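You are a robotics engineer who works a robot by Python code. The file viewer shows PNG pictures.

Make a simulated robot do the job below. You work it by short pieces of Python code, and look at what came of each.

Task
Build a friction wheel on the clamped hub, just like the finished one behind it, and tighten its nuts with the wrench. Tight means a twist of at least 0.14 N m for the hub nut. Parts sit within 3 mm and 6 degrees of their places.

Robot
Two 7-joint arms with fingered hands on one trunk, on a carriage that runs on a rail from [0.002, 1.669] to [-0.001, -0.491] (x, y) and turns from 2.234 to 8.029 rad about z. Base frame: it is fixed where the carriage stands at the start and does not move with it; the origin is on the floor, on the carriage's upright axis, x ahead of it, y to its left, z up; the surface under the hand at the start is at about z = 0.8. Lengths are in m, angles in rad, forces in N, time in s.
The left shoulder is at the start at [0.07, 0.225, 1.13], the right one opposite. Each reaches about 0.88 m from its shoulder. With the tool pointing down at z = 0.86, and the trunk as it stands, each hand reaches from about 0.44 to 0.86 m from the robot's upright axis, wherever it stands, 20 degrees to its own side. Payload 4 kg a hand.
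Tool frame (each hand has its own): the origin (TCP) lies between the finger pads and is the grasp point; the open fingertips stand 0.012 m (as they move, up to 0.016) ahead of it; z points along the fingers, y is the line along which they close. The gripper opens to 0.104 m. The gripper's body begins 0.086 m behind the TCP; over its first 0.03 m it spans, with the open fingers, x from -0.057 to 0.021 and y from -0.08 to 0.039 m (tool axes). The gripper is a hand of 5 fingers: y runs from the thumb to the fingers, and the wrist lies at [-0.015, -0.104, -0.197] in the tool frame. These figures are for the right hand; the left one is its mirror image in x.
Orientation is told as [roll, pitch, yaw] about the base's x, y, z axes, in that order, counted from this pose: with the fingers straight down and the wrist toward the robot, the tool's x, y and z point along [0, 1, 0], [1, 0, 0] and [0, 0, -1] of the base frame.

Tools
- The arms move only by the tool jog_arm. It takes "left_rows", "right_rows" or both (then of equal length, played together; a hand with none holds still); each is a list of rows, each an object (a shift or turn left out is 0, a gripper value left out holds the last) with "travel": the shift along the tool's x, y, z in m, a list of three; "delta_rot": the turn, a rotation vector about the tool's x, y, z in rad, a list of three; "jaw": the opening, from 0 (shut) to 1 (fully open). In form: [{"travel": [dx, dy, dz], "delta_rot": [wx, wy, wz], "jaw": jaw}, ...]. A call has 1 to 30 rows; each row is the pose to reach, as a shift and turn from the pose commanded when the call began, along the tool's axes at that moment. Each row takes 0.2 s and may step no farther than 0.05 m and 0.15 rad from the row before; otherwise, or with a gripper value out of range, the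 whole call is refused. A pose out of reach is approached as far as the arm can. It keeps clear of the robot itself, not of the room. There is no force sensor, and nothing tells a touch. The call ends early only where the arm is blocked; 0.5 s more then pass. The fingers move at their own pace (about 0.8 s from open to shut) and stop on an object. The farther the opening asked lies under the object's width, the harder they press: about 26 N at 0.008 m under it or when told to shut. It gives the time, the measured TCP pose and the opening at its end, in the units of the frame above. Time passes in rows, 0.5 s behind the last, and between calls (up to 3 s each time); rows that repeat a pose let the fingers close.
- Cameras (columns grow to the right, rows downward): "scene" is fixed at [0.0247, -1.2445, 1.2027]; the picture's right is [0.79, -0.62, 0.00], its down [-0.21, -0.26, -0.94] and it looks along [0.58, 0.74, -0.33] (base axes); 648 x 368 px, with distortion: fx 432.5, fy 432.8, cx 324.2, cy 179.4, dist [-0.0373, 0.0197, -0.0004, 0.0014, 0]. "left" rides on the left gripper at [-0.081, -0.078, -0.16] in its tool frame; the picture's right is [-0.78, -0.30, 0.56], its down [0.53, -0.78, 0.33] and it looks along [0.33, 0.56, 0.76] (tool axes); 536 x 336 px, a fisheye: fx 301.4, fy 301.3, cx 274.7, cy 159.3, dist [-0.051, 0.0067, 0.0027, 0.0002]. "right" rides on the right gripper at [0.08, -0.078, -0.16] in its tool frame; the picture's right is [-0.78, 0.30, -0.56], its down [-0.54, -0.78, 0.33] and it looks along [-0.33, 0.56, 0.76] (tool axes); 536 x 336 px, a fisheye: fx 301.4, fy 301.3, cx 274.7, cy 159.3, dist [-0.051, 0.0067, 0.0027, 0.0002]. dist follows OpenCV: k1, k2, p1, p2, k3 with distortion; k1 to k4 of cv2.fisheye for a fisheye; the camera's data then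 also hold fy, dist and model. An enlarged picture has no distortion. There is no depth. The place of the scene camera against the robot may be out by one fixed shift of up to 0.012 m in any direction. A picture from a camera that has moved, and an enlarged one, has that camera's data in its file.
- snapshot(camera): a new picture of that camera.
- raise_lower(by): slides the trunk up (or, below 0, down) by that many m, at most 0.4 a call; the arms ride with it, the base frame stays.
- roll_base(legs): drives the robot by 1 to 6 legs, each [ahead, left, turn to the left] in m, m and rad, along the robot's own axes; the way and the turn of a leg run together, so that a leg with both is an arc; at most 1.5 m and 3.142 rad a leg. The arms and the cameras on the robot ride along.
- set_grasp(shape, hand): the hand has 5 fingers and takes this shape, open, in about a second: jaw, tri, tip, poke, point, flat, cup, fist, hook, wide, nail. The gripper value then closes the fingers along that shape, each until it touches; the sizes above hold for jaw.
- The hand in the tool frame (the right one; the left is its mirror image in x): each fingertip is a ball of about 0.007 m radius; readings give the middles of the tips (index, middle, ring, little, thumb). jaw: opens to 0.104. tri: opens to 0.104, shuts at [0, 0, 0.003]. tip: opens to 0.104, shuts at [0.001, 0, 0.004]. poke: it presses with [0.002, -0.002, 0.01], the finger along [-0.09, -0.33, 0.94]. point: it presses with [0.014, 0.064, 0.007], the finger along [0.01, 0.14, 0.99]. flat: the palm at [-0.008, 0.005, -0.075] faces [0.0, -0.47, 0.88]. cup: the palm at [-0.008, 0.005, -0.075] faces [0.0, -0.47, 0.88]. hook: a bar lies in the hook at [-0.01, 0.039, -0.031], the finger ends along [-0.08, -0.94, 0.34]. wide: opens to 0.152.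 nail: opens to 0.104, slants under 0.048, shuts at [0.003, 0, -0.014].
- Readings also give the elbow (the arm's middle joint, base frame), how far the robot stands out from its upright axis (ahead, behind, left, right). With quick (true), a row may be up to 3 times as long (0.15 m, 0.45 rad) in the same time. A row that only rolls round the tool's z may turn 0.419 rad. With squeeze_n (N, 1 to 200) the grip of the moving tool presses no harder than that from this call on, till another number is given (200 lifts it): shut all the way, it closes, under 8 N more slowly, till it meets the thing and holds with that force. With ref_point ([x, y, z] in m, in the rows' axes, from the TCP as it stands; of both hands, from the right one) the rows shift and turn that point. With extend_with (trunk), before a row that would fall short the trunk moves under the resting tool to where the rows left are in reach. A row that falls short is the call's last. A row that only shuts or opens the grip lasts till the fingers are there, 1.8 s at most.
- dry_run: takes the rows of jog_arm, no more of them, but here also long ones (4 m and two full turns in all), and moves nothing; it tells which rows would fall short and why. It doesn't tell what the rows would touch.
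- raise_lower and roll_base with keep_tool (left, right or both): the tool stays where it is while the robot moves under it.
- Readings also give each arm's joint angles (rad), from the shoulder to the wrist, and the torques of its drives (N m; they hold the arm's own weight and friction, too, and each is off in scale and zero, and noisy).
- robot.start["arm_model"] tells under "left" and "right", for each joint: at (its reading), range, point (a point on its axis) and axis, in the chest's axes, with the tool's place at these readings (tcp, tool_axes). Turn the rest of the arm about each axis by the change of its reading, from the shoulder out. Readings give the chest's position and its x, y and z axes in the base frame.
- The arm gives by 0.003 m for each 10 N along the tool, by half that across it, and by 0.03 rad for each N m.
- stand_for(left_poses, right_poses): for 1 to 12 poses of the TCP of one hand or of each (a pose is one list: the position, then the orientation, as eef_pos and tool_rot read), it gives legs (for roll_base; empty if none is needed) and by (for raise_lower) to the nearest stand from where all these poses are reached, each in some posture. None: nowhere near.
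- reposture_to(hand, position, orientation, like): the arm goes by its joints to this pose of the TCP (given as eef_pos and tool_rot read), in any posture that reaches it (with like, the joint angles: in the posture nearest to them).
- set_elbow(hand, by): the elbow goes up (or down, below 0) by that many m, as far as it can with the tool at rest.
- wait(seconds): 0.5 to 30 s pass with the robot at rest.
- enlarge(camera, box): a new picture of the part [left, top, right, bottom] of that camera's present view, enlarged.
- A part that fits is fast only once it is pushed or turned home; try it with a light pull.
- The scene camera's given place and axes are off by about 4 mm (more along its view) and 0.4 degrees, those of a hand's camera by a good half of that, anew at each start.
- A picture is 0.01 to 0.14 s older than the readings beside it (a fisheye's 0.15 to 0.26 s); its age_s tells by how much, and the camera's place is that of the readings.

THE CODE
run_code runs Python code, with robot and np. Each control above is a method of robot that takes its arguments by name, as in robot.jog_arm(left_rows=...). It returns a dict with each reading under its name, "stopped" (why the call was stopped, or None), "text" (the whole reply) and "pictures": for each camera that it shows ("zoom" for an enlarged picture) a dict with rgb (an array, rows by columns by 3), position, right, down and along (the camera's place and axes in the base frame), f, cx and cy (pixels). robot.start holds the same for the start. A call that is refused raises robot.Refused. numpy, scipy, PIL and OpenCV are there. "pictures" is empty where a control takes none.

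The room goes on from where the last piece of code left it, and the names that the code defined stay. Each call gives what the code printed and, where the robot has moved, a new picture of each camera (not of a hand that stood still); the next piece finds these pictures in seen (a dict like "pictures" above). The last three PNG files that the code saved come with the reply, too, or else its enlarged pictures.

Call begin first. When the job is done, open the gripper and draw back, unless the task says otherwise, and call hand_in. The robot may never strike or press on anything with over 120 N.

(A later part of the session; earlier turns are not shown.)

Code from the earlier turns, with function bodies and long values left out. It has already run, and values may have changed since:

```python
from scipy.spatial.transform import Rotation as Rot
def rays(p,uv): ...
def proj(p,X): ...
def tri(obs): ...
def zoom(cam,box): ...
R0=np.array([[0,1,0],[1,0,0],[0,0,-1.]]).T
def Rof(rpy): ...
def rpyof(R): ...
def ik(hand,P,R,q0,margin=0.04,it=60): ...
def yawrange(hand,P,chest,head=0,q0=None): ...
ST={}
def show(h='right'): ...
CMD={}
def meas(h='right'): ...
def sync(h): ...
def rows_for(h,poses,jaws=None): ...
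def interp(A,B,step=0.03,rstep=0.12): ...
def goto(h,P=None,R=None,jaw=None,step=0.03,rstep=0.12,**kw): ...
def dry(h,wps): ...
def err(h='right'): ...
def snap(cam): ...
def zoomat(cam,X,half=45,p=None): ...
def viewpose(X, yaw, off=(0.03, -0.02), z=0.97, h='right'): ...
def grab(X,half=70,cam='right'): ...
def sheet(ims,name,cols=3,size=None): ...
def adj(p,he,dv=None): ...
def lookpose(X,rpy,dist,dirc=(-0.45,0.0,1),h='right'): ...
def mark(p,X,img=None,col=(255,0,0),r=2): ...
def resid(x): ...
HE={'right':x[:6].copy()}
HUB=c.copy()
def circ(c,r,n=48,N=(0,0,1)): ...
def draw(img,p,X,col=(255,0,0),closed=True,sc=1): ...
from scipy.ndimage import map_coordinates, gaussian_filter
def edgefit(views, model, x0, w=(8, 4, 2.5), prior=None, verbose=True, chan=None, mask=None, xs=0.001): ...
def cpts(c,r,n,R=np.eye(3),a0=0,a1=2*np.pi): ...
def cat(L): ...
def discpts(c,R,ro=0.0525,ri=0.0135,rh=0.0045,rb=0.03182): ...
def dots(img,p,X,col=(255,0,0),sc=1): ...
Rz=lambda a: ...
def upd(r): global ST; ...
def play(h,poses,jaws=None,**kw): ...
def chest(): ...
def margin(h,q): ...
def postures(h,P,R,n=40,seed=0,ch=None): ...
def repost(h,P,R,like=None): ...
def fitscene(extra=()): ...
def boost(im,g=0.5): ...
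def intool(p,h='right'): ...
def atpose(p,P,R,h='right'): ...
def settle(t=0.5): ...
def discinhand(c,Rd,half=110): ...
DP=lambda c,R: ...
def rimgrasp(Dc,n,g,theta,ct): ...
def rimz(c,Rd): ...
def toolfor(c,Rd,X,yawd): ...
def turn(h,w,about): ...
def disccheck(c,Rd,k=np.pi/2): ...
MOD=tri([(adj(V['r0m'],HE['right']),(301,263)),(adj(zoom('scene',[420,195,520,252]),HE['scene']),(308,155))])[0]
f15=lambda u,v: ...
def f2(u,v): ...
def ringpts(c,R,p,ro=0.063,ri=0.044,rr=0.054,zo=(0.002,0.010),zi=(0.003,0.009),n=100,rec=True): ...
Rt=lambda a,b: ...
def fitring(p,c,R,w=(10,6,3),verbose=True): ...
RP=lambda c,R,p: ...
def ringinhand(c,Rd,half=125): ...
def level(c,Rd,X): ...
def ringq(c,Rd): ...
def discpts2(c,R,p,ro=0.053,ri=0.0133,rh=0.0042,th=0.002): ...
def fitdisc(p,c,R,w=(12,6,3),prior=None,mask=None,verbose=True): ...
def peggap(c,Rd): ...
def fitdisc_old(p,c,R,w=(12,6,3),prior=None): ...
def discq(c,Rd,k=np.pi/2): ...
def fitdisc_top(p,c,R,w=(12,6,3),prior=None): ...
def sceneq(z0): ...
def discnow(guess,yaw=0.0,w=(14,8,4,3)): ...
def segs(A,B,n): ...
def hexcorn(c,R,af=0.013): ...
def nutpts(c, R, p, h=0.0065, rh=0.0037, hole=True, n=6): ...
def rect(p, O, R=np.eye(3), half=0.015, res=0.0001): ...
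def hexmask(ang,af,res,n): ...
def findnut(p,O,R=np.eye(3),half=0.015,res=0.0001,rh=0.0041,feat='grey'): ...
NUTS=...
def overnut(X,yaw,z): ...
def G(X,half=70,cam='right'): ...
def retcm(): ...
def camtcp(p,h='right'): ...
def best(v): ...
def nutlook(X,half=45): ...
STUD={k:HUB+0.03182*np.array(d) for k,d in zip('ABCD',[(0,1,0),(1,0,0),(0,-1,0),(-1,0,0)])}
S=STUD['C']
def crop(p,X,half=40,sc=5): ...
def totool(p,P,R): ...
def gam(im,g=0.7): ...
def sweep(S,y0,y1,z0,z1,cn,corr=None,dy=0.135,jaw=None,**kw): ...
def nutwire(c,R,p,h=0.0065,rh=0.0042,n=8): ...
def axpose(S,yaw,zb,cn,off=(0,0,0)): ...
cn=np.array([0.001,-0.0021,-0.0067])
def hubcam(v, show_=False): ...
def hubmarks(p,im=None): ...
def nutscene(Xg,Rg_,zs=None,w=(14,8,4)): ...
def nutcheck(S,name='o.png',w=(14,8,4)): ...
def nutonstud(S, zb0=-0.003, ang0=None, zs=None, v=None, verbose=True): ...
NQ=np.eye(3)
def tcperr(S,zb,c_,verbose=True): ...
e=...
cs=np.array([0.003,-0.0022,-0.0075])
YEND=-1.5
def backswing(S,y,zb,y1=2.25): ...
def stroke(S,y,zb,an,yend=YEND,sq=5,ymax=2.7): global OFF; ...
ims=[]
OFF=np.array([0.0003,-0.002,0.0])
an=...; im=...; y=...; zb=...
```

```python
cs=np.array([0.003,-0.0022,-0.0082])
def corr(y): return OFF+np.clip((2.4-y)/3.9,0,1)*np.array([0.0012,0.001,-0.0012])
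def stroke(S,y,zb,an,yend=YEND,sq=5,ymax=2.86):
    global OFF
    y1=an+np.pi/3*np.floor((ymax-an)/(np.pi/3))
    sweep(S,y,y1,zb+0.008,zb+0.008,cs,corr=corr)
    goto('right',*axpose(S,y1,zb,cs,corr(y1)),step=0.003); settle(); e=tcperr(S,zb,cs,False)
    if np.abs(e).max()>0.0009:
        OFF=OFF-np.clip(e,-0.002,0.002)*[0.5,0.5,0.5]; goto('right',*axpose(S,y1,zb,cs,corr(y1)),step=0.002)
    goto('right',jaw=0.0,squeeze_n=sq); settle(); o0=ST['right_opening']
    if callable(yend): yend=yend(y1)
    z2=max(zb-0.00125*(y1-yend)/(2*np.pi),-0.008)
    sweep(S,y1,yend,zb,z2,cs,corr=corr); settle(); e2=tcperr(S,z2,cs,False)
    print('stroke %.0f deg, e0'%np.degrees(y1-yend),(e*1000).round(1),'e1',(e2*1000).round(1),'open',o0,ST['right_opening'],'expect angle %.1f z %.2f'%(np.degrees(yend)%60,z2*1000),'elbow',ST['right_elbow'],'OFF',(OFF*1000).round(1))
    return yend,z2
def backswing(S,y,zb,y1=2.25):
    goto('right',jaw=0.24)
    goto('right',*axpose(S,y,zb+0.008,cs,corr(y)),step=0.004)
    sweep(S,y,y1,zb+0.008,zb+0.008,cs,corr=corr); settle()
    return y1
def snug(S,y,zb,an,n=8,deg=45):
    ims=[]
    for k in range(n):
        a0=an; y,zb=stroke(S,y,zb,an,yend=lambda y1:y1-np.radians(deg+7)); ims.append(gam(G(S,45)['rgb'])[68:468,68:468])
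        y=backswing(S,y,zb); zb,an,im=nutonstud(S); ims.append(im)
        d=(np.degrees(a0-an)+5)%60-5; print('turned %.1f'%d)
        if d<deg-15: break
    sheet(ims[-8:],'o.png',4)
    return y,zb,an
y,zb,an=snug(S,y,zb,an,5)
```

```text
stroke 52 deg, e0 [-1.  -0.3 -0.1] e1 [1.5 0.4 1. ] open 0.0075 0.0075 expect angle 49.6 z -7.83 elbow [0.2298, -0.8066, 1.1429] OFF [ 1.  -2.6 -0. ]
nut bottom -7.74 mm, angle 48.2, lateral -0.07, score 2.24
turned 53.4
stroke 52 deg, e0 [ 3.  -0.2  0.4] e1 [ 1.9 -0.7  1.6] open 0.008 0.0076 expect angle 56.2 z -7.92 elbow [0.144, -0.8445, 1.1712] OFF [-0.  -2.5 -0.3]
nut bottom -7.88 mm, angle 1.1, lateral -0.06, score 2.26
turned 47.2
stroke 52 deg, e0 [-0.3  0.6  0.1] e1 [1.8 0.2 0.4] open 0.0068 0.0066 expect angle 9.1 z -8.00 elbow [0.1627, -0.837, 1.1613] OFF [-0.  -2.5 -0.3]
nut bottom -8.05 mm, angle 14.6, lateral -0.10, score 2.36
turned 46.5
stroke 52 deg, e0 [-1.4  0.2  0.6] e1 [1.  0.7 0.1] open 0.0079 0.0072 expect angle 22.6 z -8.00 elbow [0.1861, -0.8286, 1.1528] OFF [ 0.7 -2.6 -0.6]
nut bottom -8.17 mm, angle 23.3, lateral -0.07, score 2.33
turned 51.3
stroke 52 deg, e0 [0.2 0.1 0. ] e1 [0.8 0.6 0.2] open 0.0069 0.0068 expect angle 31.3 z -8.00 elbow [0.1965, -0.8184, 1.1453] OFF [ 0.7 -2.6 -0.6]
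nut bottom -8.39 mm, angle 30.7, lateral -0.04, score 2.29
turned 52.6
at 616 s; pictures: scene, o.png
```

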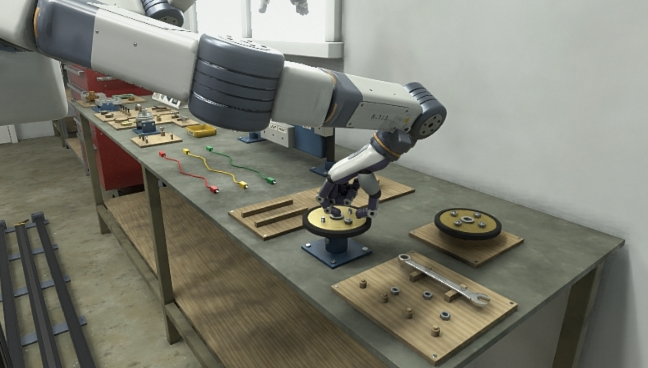

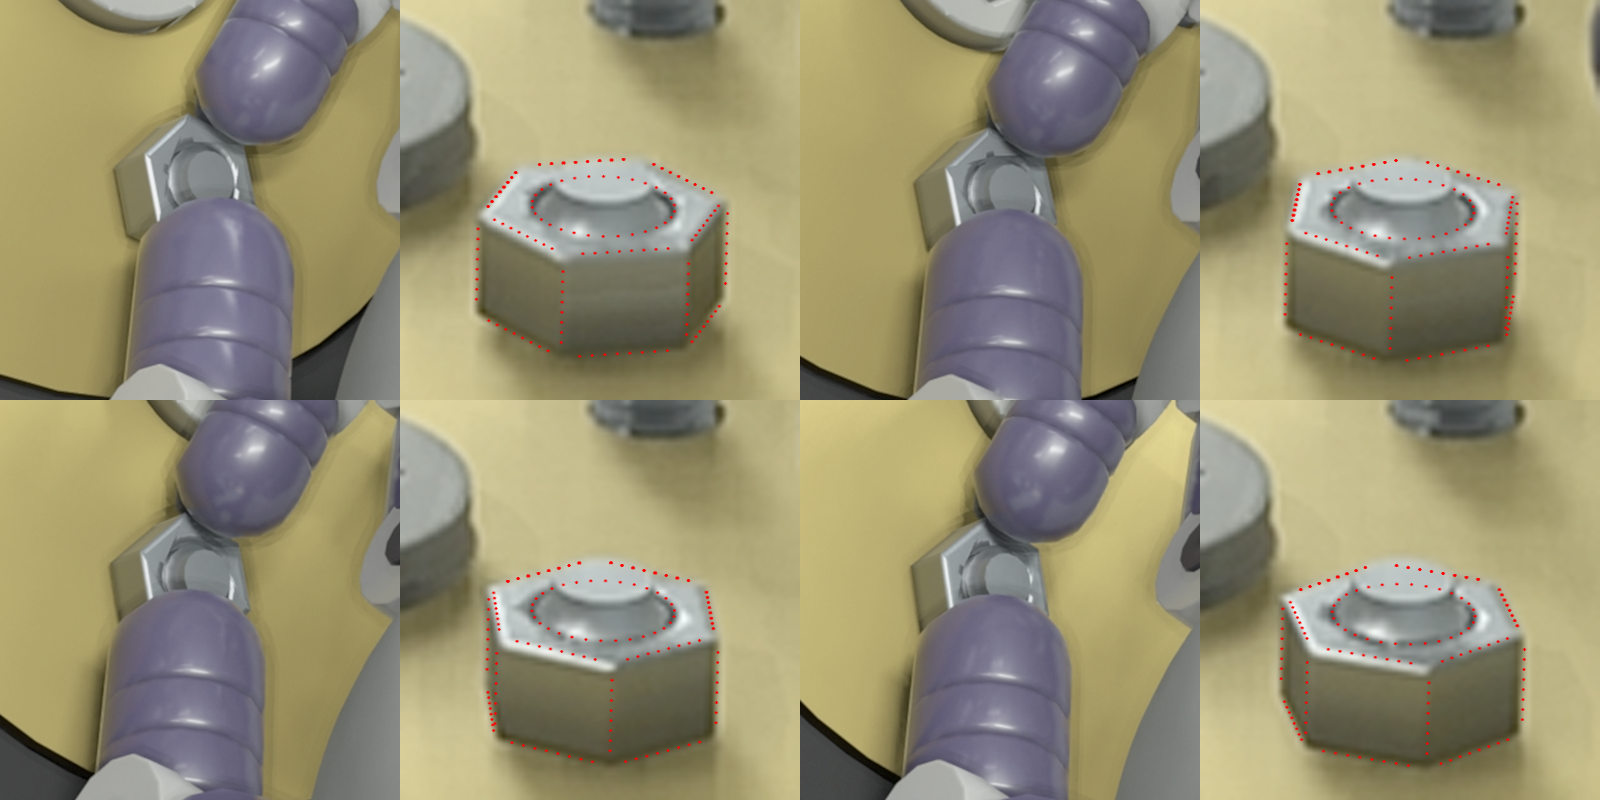

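```python
def stroke(S,y,zb,an,yend=YEND,sq=5,ymax=2.86):
    global OFF
    y1=an+np.pi/3*np.floor((ymax-an)/(np.pi/3))
    sweep(S,y,y1,zb+0.008,zb+0.008,cs,corr=corr)
    goto('right',*axpose(S,y1,zb,cs,corr(y1)),step=0.003); settle(); e=tcperr(S,zb,cs,False)
    if np.abs(e).max()>0.0009:
        OFF=OFF-np.clip(e,-0.002,0.002)*[0.5,0.5,0.5]; goto('right',*axpose(S,y1,zb,cs,corr(y1)),step=0.002)
    goto('right',jaw=0.0,squeeze_n=sq); settle(); o0=ST['right_opening']
    if callable(yend): yend=yend(y1)
    z2=max(zb-0.00125*(y1-yend)/(2*np.pi),-0.0088)
    sweep(S,y1,yend,zb,z2,cs,corr=corr); settle(); e2=tcperr(S,z2,cs,False)
    print('stroke %.0f deg, e0'%np.degrees(y1-yend),(e*1000).round(1),'e1',(e2*1000).round(1),'open',o0,ST['right_opening'],'expect angle %.1f z %.2f'%(np.degrees(yend)%60,z2*1000),'elbow',ST['right_elbow'],'OFF',(OFF*1000).round(1))
    return yend,z2
y,zb,an=snug(S,y,zb,an,3)
```

```text
stroke 52 deg, e0 [ 0.8 -1.3 -0.8] e1 [1.1 1.1 0. ] open 0.0074 0.0074 expect angle 38.7 z -8.57 elbow [0.2113, -0.8131, 1.1425] OFF [ 0.3 -1.9 -0.2]
nut bottom -8.61 mm, angle 41.6, lateral -0.04, score 2.21
turned 49.1
stroke 52 deg, e0 [-0.8  0.6  0.1] e1 [-0.8  0.9  1.3] open 0.0073 0.0073 expect angle 49.6 z -8.79 elbow [0.2246, -0.8062, 1.1378] OFF [ 0.3 -1.9 -0.2]
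nut bottom -8.70 mm, angle 51.9, lateral -0.05, score 2.14
turned 49.7
stroke 52 deg, e0 [ 0.8 -0.1  0.4] e1 [ 1.8 -0.3  0.5] open 0.0073 0.0073 expect angle 59.9 z -8.80 elbow [0.1503, -0.8397, 1.1668] OFF [ 0.3 -1.9 -0.2]
nut bottom -8.74 mm, angle 12.0, lateral -0.08, score 2.22
turned 39.9
at 652 s; pictures: scene, o.png
```

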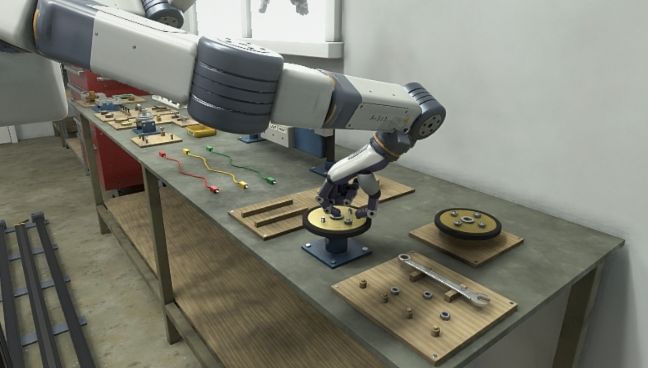

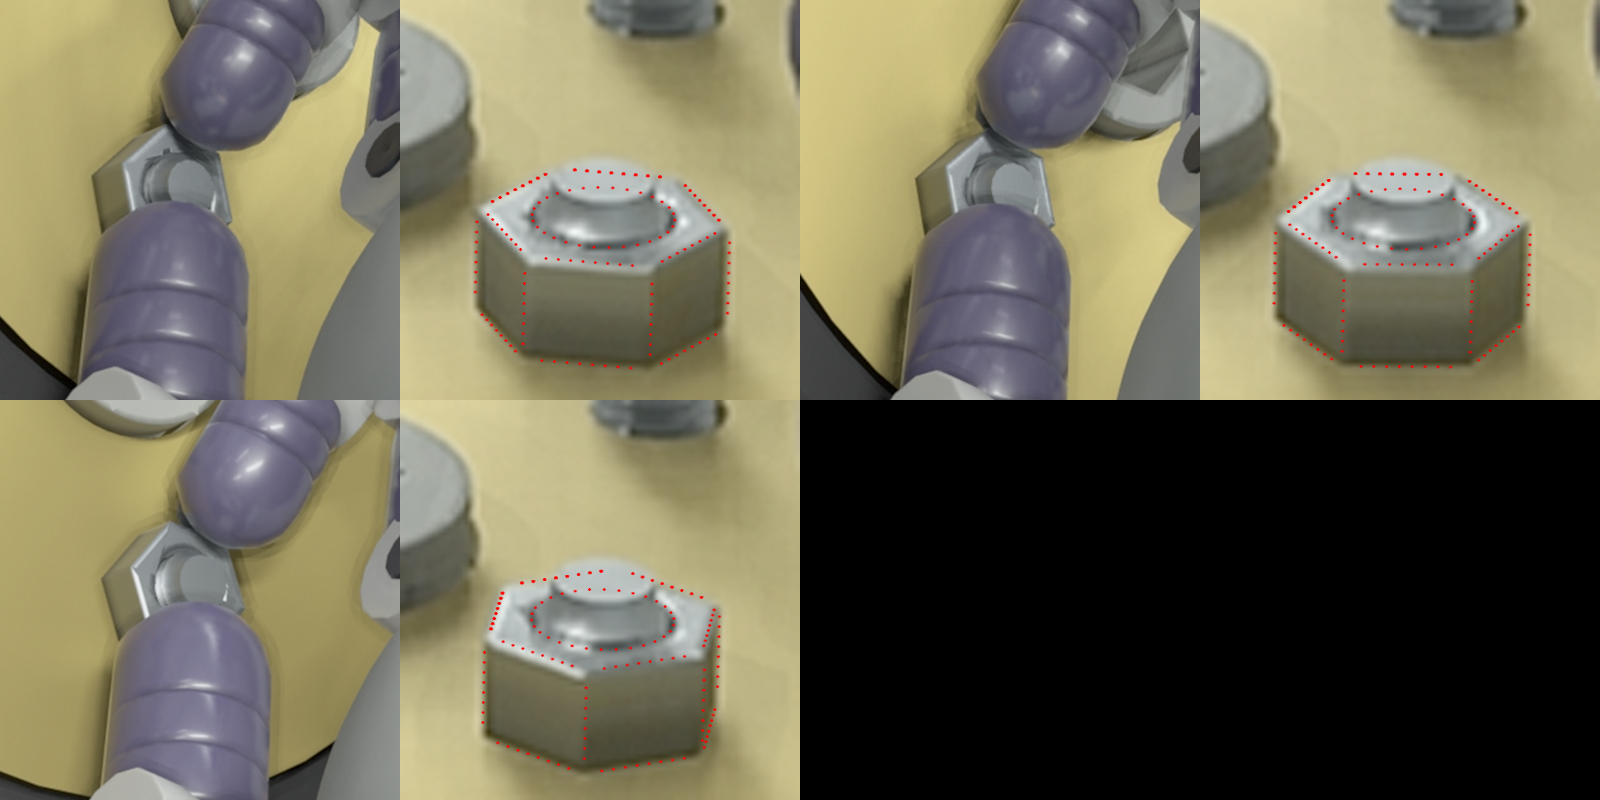

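```python
y,zb,an=snug(S,y,zb,an,1)
zM2=adj(zoomat('scene',MOD,54),HE['scene']); MT=np.array([0.722,-0.8099,0.8472])
ims=[nutonstud(S)[2]]
for d in ((0,-1,0),(-1,0,0)):
    ims.append(nutonstud(MT+0.03182*np.array(d),zs=zM2)[2])
ims.append(gam(crop(adj(zoomat('scene',HUB,54),HE['scene']),STUD['D'])['rgb']))
sheet(ims,'o1.png',4)
```

```text
stroke 52 deg, e0 [-0.3  1.2  0.3] e1 [ 1.6 -0.   1.6] open 0.0071 0.0073 expect angle 20.0 z -8.80 elbow [0.1787, -0.8269, 1.1479] OFF [ 0.5 -2.5 -0.3]
nut bottom -8.81 mm, angle 53.5, lateral -0.04, score 2.10
turned 18.5
nut bottom -8.82 mm, angle 53.5, lateral -0.04, score 2.11
nut bottom -8.11 mm, angle 29.4, lateral 0.04, score 2.18
nut bottom -8.10 mm, angle 30.0, lateral -0.05, score 2.19
at 664 s; pictures: scene, o.png, o1.png
```

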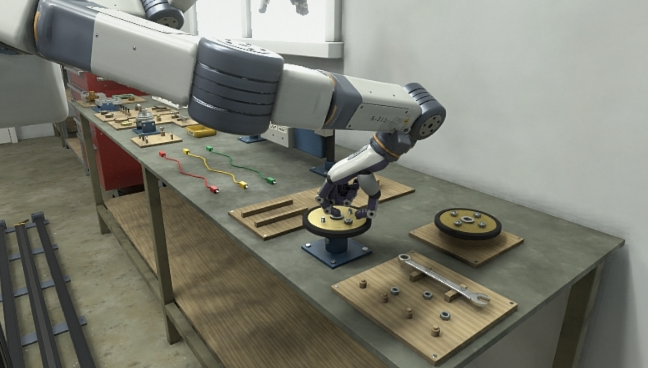

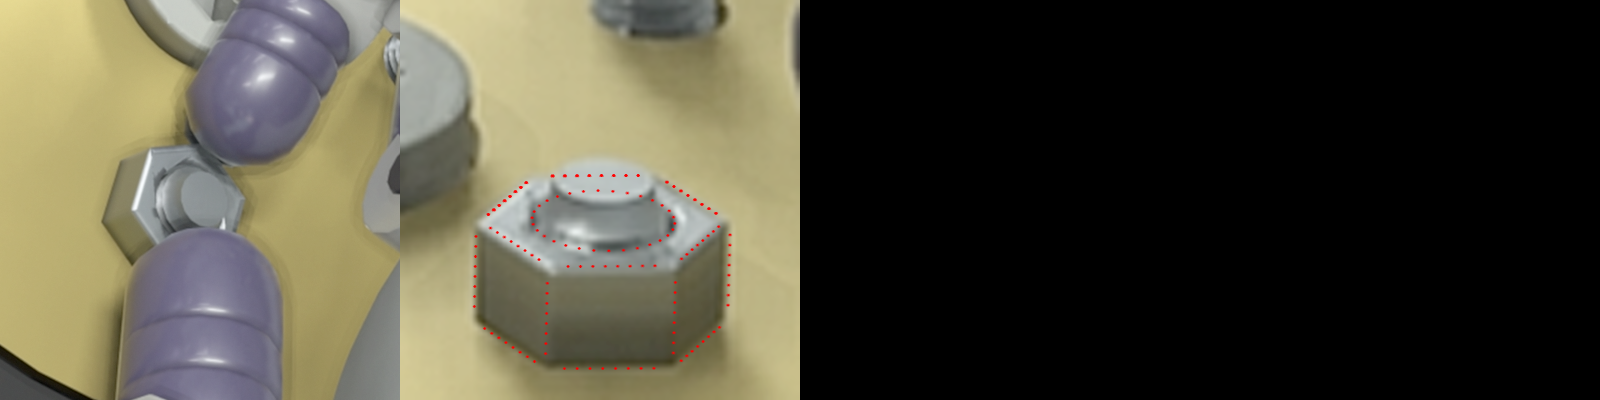

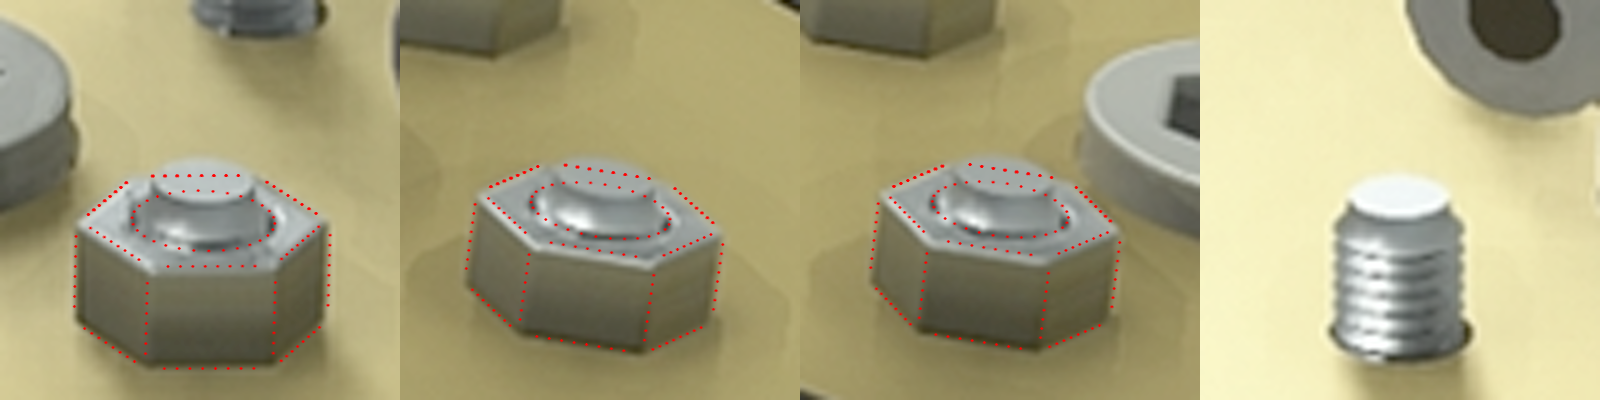

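```python
SNUG={'C':(zb,an)}
PIN=np.array([0.003,-0.0015,0])
def picknut(X,ya,go=True):
    ya=np.radians(ya); goto('right',np.r_[CMD['right'][0][:2],0.93],step=0.015)
    wps=[overnut(X,ya,0.93),overnut(X,ya,0.806)]; mid=(np.array([0.48,-0.78,0.93]),Rof([0,0,(ya+rpyof(CMD['right'][1])[2])/2]))
    t=dry('right',[mid]+wps).split('\n')[0]; print(t); assert t.startswith('every')
    goto('right',*mid,jaw=0.22); goto('right',*wps[0]); P,R=overnut(X,ya,0.828); goto('right',P,R,step=0.015); settle()
    v,X2,ang,vis,ct=nutlook(X); z0=best(v)[0][2]
    goto('right',CMD['right'][0]+R@np.array([ct[0]-PIN[0],ct[1]-PIN[1],0])+[0,0,0.8165-z0],step=0.004); settle()
    v,X2,ang,vis,ct=nutlook(X2); z0=best(v)[0][2]
    zs=adj(zoomat('scene',X+[0,0,0.01],54),HE['scene']); sheet([v['rgb'],zs['rgb'],v['full']['rgb']],'o.png',3)
    return X2,ct,z0
def picknut2(X,ct,z0):
    R=CMD['right'][1]
    goto('right',CMD['right'][0]+R@np.array([ct[0]-PIN[0],ct[1]-PIN[1],0])+[0,0,0.809-z0],step=0.003); settle()
    v,X2,ang,vis,ct=nutlook(X); z0=best(v)[0][2]
    goto('right',CMD['right'][0]+R@np.array([ct[0]-PIN[0],ct[1]-PIN[1],0])*0.8+[0,0,0.8058-z0],step=0.002); settle()
    v,X2,ang,vis,ct=nutlook(X); print(ST['right_fingertips'][0],ST['right_fingertips'][4])
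    goto('right',jaw=0.0,squeeze_n=5); settle(); print(ST['right_opening'],ST['right_fingertips'][0],ST['right_fingertips'][4],err()[0])
    goto('right',CMD['right'][0]+[0,0,0.016],step=0.008); settle(); print(ST['right_opening'])
    P,R=meas(); Xn=P+R@np.array([0.003,-0.002,-0.007]); v1=G(Xn,45); zs=adj(zoomat('scene',Xn,54),HE['scene'])
    sheet([v['rgb'],gam(v1['rgb']),gam(crop(zs,Xn,67,4)['rgb'])],'o.png',3)
X2,ct,z0=picknut(*NUTS[1])
```

```text
every row is in reach
nut [ 0.4645 -0.8636  0.815 ] 6 in tool [ 3.4 -1.  13.4] tips mid [  2.   -1.2 -14.4] err [ 0.  -0.7  0.4]
nut [ 0.4622 -0.8634  0.815 ] 7 in tool [ 2.7 -1.6  0.9] tips mid [  2.   -1.2 -14.4] err [-0.9 -0.6 -0.2]
at 672 s; pictures: scene, right, o.png
```

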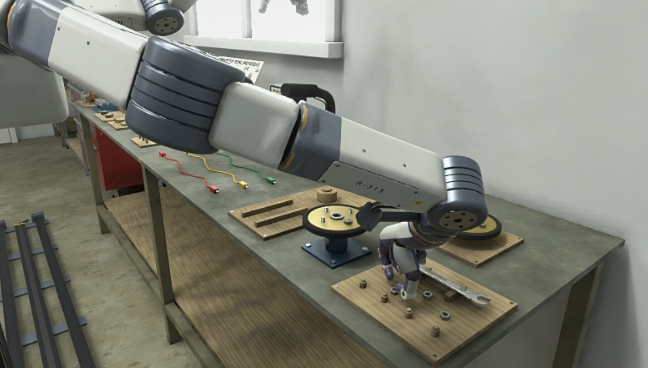

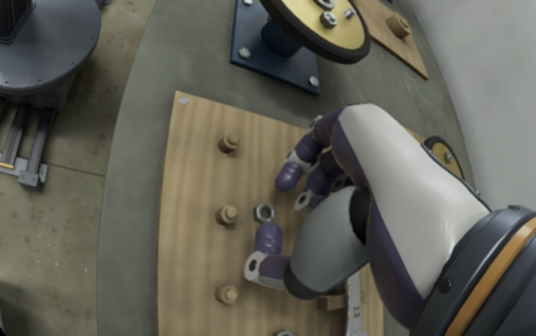

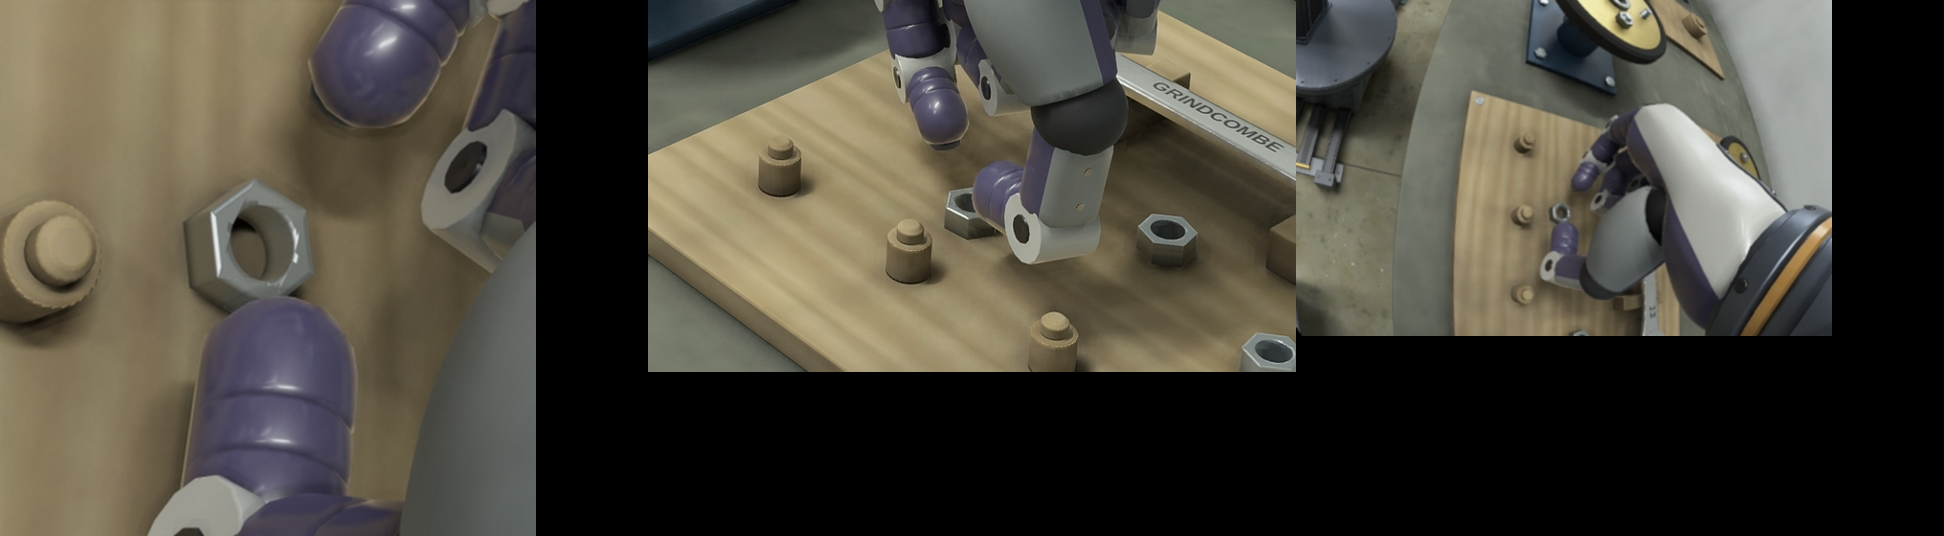

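```python
picknut2(X2,ct,z0)
```

```text
nut [ 0.4638 -0.8632  0.815 ] 8 in tool [ 2.6 -0.8 -4.6] tips mid [  2.   -1.2 -14.4] err [-1.5 -0.9  1.3]
nut [ 0.4642 -0.863   0.815 ] 8 in tool [ 2.7 -1.8 -8.8] tips mid [  2.   -1.2 -14.4] err [-0.7 -0.1  1.7]
[0.0017, 0.0178, -0.0138] [0.0024, -0.0201, -0.015]
0.0076 [0.0043, 0.0096, -0.0146] [0.0037, -0.0138, -0.0151] [-0.7465  0.0687  1.8627]
0.0076
at 679 s; pictures: scene, right, o.png
```

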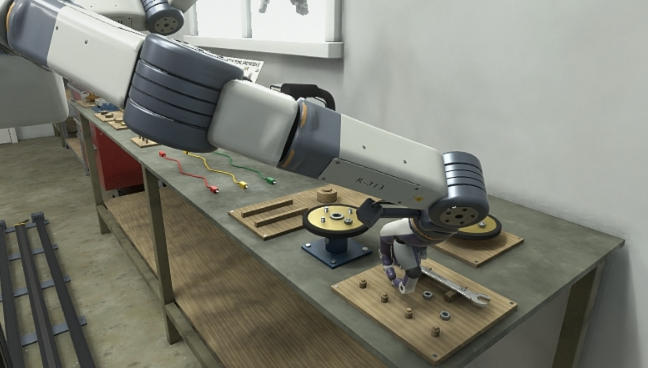

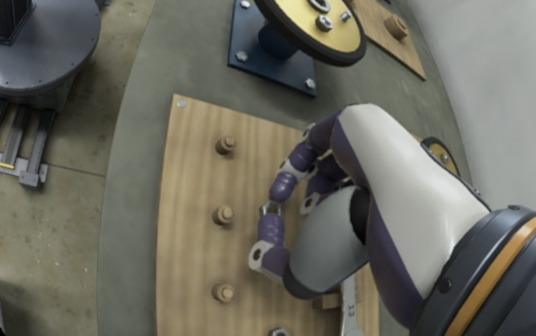

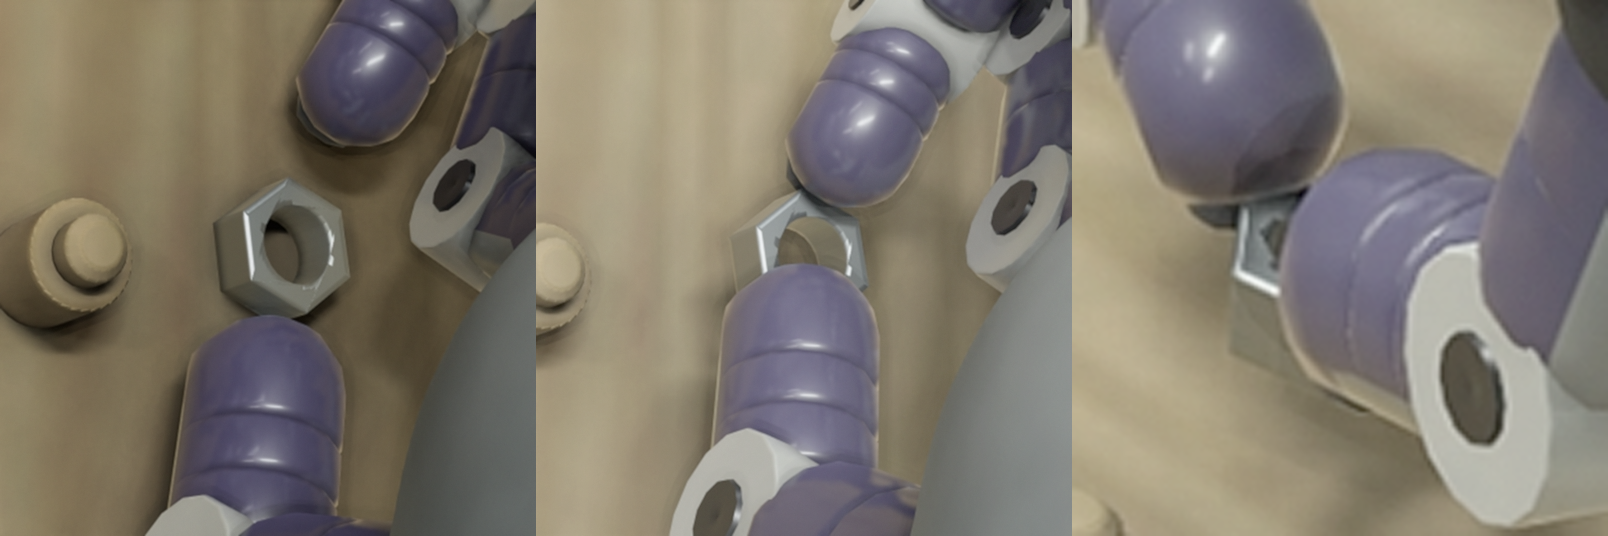

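```python
def handnut(z=-0.007):
    P,R=meas(); vz=intool(G(P+R@np.array([0.003,-0.002,z]),45)); bst=[]
    im=gaussian_filter(vz['rgb'].astype(float),(1,1,0)); gy,gx=np.gradient(im,axis=(0,1))
    purple=lambda uv:(lambda c:(c[:,2]>c[:,1]*1.12))(im[np.clip(uv[:,1].round().astype(int),0,535),np.clip(uv[:,0].round().astype(int),0,535)])
    def m(x,p):
        c_=np.array([x[0],x[1],z]); Rn=Rz(x[2])@R0.T; C=hexcorn(c_,Rn,0.0127)
        return cat([segs(C[i],C[(i+1)%6],10) for i in range(6)]+[cpts(c_,0.0042,60,Rn)])
    for x_ in np.arange(-0.002,0.007,0.0002):
        for y_ in np.arange(-0.005,0.001,0.0002):
            X,Xn=m([x_,y_,0],vz); uv=proj(vz,X); t=proj(vz,Xn)-uv; t/=np.linalg.norm(t,axis=1,keepdims=True)
            i=uv[:,1].round().astype(int); j=uv[:,0].round().astype(int); g=np.linalg.norm(gx[i,j]*t[:,1:2]-gy[i,j]*t[:,0:1],axis=1)*~purple(uv)
            bst.append((np.sqrt(np.minimum(g,20)).mean(),x_,y_))
    _,x_,y_=max(bst); x=edgefit([vz],m,[x_,y_,0],w=(4,3),verbose=False,mask=lambda p,uv:~purple(uv),xs=[1e-3,1e-3,0.1])
    return np.array([x[0],x[1],z]),dots(gam(vz['rgb']),vz,m(x,vz)[0])
def bringnut(S):
    global cn,NQ,y
    NQ=np.eye(3); cn,im=handnut(); print('cn',cn)
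    goto('right',np.r_[CMD['right'][0][:2],0.915],step=0.015)
    y0=rpyof(CMD['right'][1])[2]; ym=np.clip(y0,-0.5,1.0)
    goto('right',*axpose(S,ym,0.035,cn),step=0.015); sweep(S,ym,2.3,0.035,0.012,cn,corr=lambda y:OFF); y=2.3; settle()
    cn,im=handnut(); v=G(HUB,110); vh=hubcam(v); Pc,Rc=camtcp(vh); P,R=best(v)
    Xg=(Pc+Rc@cn+P+R@cn)/2; p,Xs,Rs,pts=nutscene(Xg,R@R0.T,w=(24,14,8,4))
    X,e=tri([(p,proj(p,Xs)[0]),(vh,proj(vh,Pc+Rc@cn)[0])]); c2=Rc.T@(X-Pc); print('cn by tri',c2,e,'z by readings',(R.T@(X-P))[2],'axis in tool',R.T@Rs[:,2])
    sheet([im,dots(gam(p['rgb']),p,pts),hubmarks(vh)],'o.png',3)
    return c2,R.T@Rs[:,2]
S=STUD['A']; OFF=np.array([0.0003,-0.002,0]); c2,ax=bringnut(S)
```

```text
cn [ 0.0019 -0.0022 -0.007 ]
cn by tri [ 0.003  -0.0028 -0.0072] [0.0003, 0.0003] z by readings -0.007062359414114721 axis in tool [-0.0144 -0.0475 -0.9988]
at 687 s; pictures: scene, right, o.png
```

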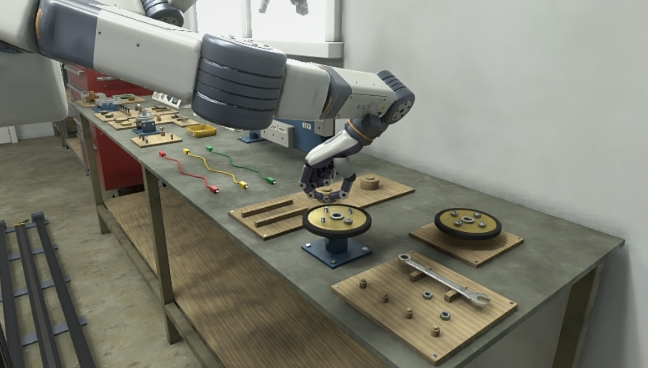

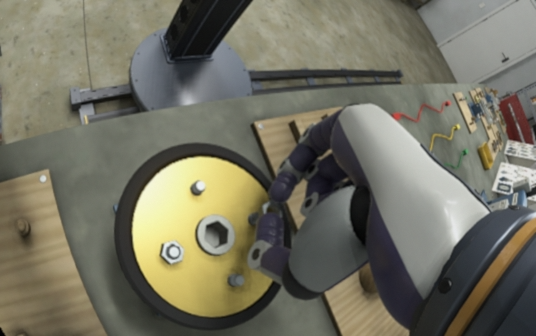

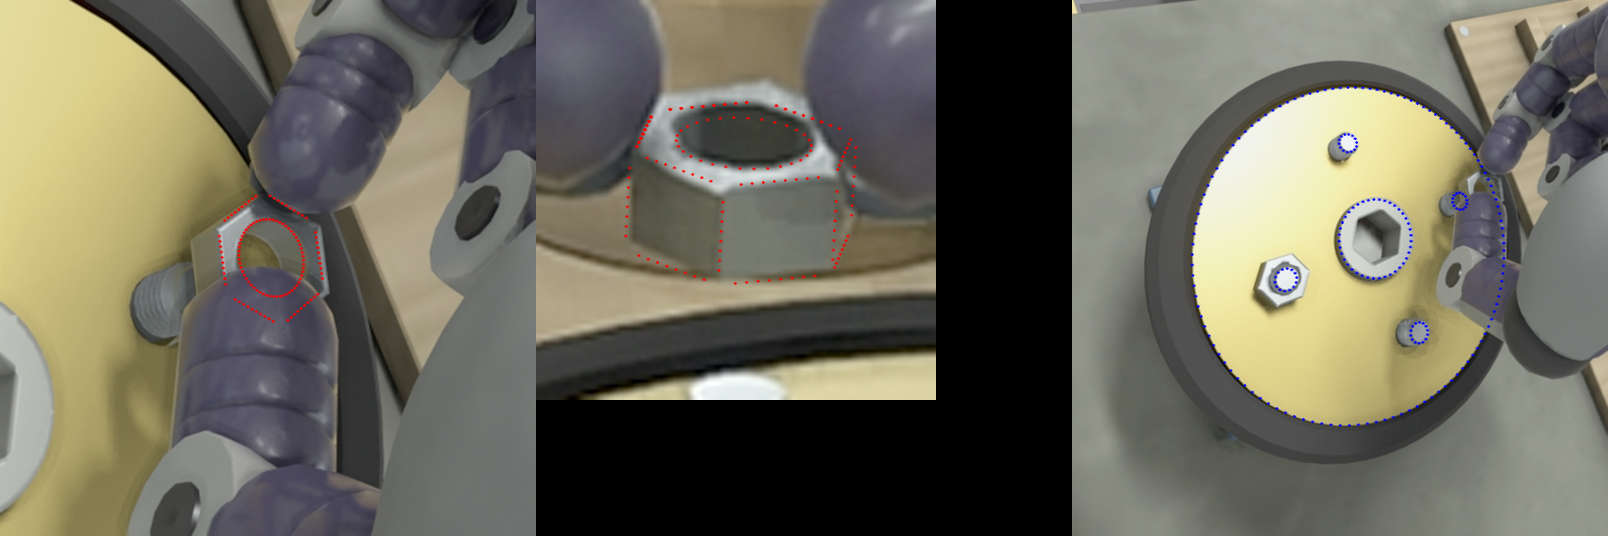

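```python
cn=np.array([0.003,-0.0027,-0.0075])
goto('right',*axpose(S,y,0.002,cn,OFF),step=0.003); settle(); o=nutcheck(S)
OFF=OFF-np.r_[o[0][:2],0]; goto('right',*axpose(S,y,0.001,cn,OFF),step=0.001); settle(); o=nutcheck(S,'o1.png'); print(OFF)
```

```text
read [ 0.3 -2.2  2.6] cam [-0.  -0.4  2.3] scene [-0.2 -1.1  2.3] both [ 0.1 -0.5  2.1] [0.0002, 0.0002] axis [0.048 0.029 0.998] err [ 0.  -0.2  0.6] open 0.0076
read [ 0.2 -2.3  2.6] cam [-0.  -0.5  2.3] scene [-0.1 -1.4  2.2] both [ 0.2 -0.7  2.1] [0.0003, 0.0003] axis [ 0.112 -0.035  0.993] err [ 0.  -0.8  1.6] open 0.0076
[ 0.0002 -0.0015  0.    ]
at 689 s; pictures: scene, right, o.png, o1.png
```

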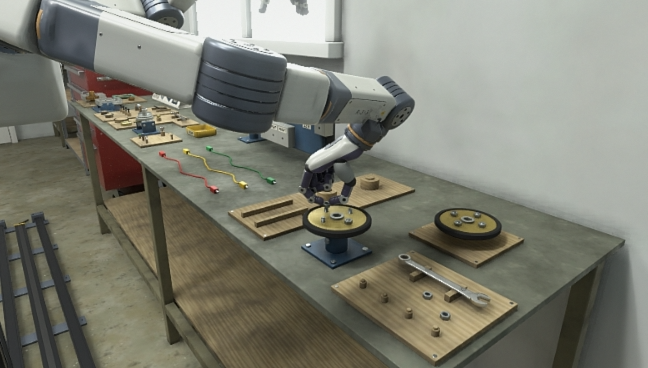

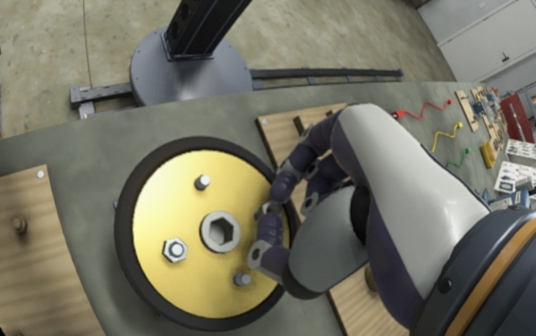

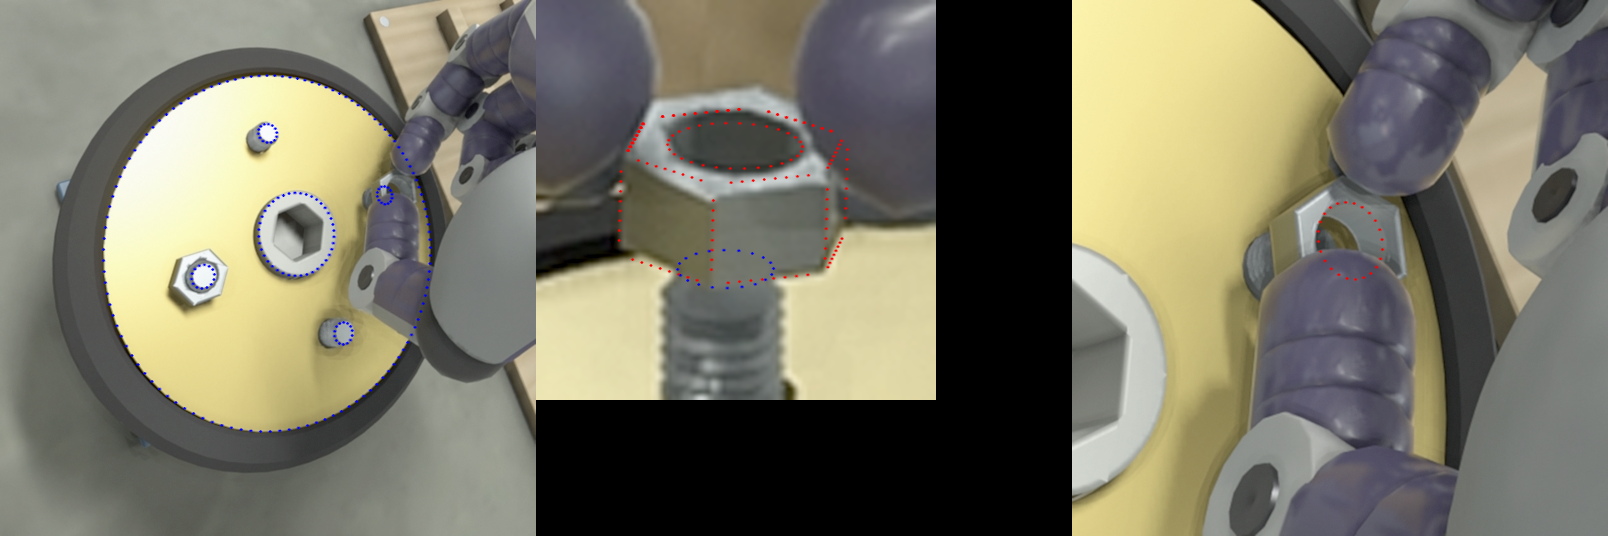

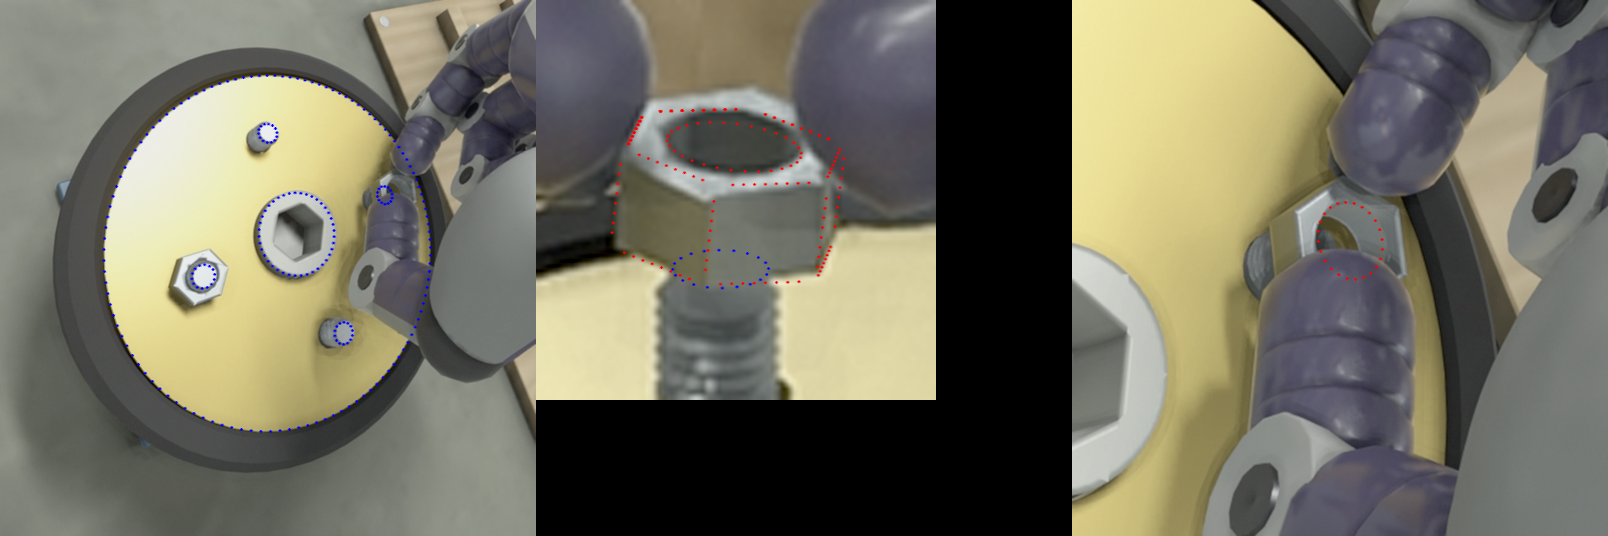

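```python
OFF=OFF+np.array([-0.0003,0.0003,0]); NQ=Rot.from_rotvec([0,0.03,0]).as_matrix()
goto('right',*axpose(S,y,-0.0012,cn,OFF),step=0.0008); settle(); o=nutcheck(S); print(ST['right_fingertips'][0],ST['right_fingertips'][4])
```

```text
read [-0.2 -1.7 -0.5] cam [-1.3  0.1 -0.2] scene [-1.7 -0.  -0.3] both [-1.3  0.4 -0.6] [0.0001, 0.0001] axis [-0.052  0.105  0.993] err [-0.1 -0.5  0.7] open 0.0067
[0.0022, 0.0106, -0.0123] [0.0017, -0.0127, -0.0157]
at 691 s; pictures: scene, o.png
```

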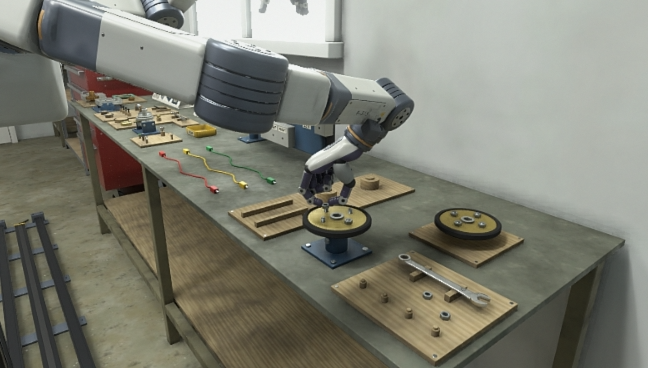

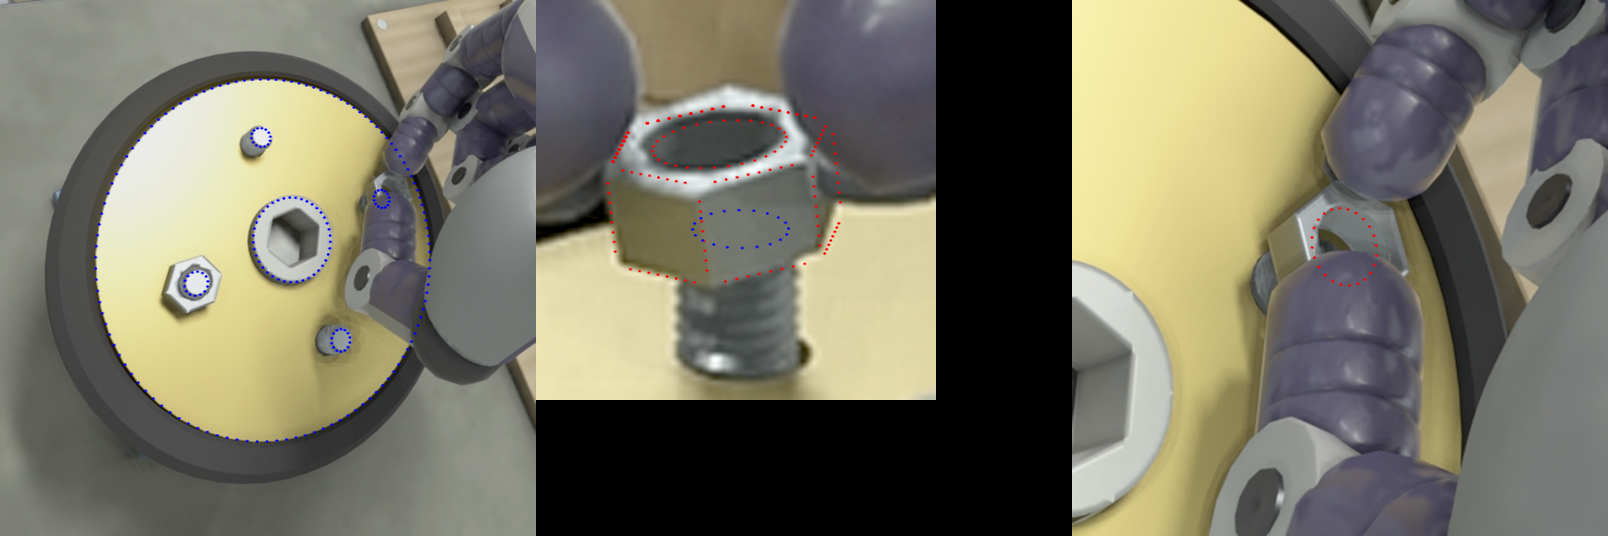

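```python
def nutscene(Xg,Rg_,zs=None,w=(6,4)):
    zs=adj(zoomat('scene',HUB,54),HE['scene']) if zs is None else zs; p=crop(zs,Xg-[0,0,0.004],40,5)
    im=gaussian_filter(p['rgb'].astype(float),(2,2,0)); gy,gx=np.gradient(im,axis=(0,1)); pur=im[...,2]>im[...,1]*1.12
    d=rays(p,(200,200))[0]; e1=np.cross(d,[0,0,1]); e1/=np.linalg.norm(e1); e2=np.cross(e1,d); bst=[]
    sh=np.arange(-30,31,3); 
    for a1 in np.arange(-0.16,0.17,0.04):
      for a2 in np.arange(-0.16,0.17,0.04):
        for a3 in (-0.1,-0.05,0,0.05,0.1):
            Rn=Rot.from_rotvec([a1,a2,a3]).as_matrix()@Rg_; X,Xn=nutwire(Xg,Rn,p,h=0.0063,n=5); uv=proj(p,X); t=proj(p,Xn)-uv; t/=np.linalg.norm(t,axis=1,keepdims=True)
            i=np.clip(uv[:,1].round().astype(int)[None,None]+sh[:,None,None],0,399); j=np.clip(uv[:,0].round().astype(int)[None,None]+sh[None,:,None],0,399); i,j=np.broadcast_arrays(i,j)
            g=np.linalg.norm(gx[i,j]*t[:,1:2]-gy[i,j]*t[:,0:1],axis=-1); s_=np.sqrt(np.minimum(g,8)).mean(-1); k=np.unravel_index(s_.argmax(),s_.shape); bst.append((s_.max(),a1,a2,a3,sh[k[0]],sh[k[1]]))
    _,a1,a2,a3,di,dj=max(bst); D=np.linalg.norm(Xg-p['position']); X0_=p['position']+rays(p,proj(p,Xg)[0]+[dj,di])[0]*D
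    m=lambda x,p:nutwire(x[:3],Rot.from_rotvec(x[3:]).as_matrix()@Rg_,p,h=0.0063)
    x=edgefit([p],m,np.r_[X0_,a1,a2,a3],w=w,prior=lambda x:np.r_[(x[:3]-X0_)@d/0.0001],verbose=False,xs=[1e-3]*3+[0.1]*3)
    return p,x[:3],Rot.from_rotvec(x[3:]).as_matrix()@Rg_,m(x,p)[0]
def nutcheck(S,name='o.png'):
    v=G(HUB,110); vh=hubcam(v); P,R=best(v); Xr=P+R@cn; Pc,Rc=camtcp(vh); ch,imh=handnut(cn[2]); Xc=Pc+Rc@ch
    p,Xs,Rs,pts=nutscene((Xr+Xc)/2,R@NQ.T@R0.T); X,e=tri([(p,proj(p,Xs)[0]),(vh,proj(vh,Xc)[0])])
    f=lambda X:((X-S-[0,0,0.0065])*1000).round(1); B=X-Rs[:,2]*0.0065-S
    print('hand',(ch*1000).round(1),'read',f(Xr),'cam',f(Xc),'scene',f(Xs),'both',f(X),e,'axis',Rs[:,2].round(3),'bottom',(B*1000).round(1),'open',ST['right_opening'])
    sheet([hubmarks(vh),dots(dots(gam(p['rgb']),p,pts),p,circ(S,0.003,20),(0,0,255)),imh],name,3)
    return B,Rs[:,2],Rc.T@(X-Pc),R
o=nutcheck(S)
OFF=OFF+np.array([0.0007,-0.0005,0]); goto('right',*axpose(S,y,0.0015,cn,OFF),step=0.001); settle(); o=nutcheck(S,'o1.png')
```

```text
hand [ 2.5 -1.8 -7.5] read [-0.2 -1.7 -0.5] cam [-1.5  1.  -0.2] scene [-1.8  0.5 -0.3] both [-1.4  1.2 -0.5] [0.0001, 0.0001] axis [-0.165  0.052  0.985] bottom [-0.3  0.8 -0.4] open 0.0067
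hand [ 2.5 -2.5 -7.5] read [-0.1 -2.3  2.1] cam [-0.5  0.   2.2] scene [-0.5 -0.9  2.2] both [-0.3 -0.2  2. ] [0.0003, 0.0003] axis [-0.094 -0.04   0.995] bottom [0.3 0.1 2.1] open 0.0068
at 692 s; pictures: scene, o.png, o1.png
```

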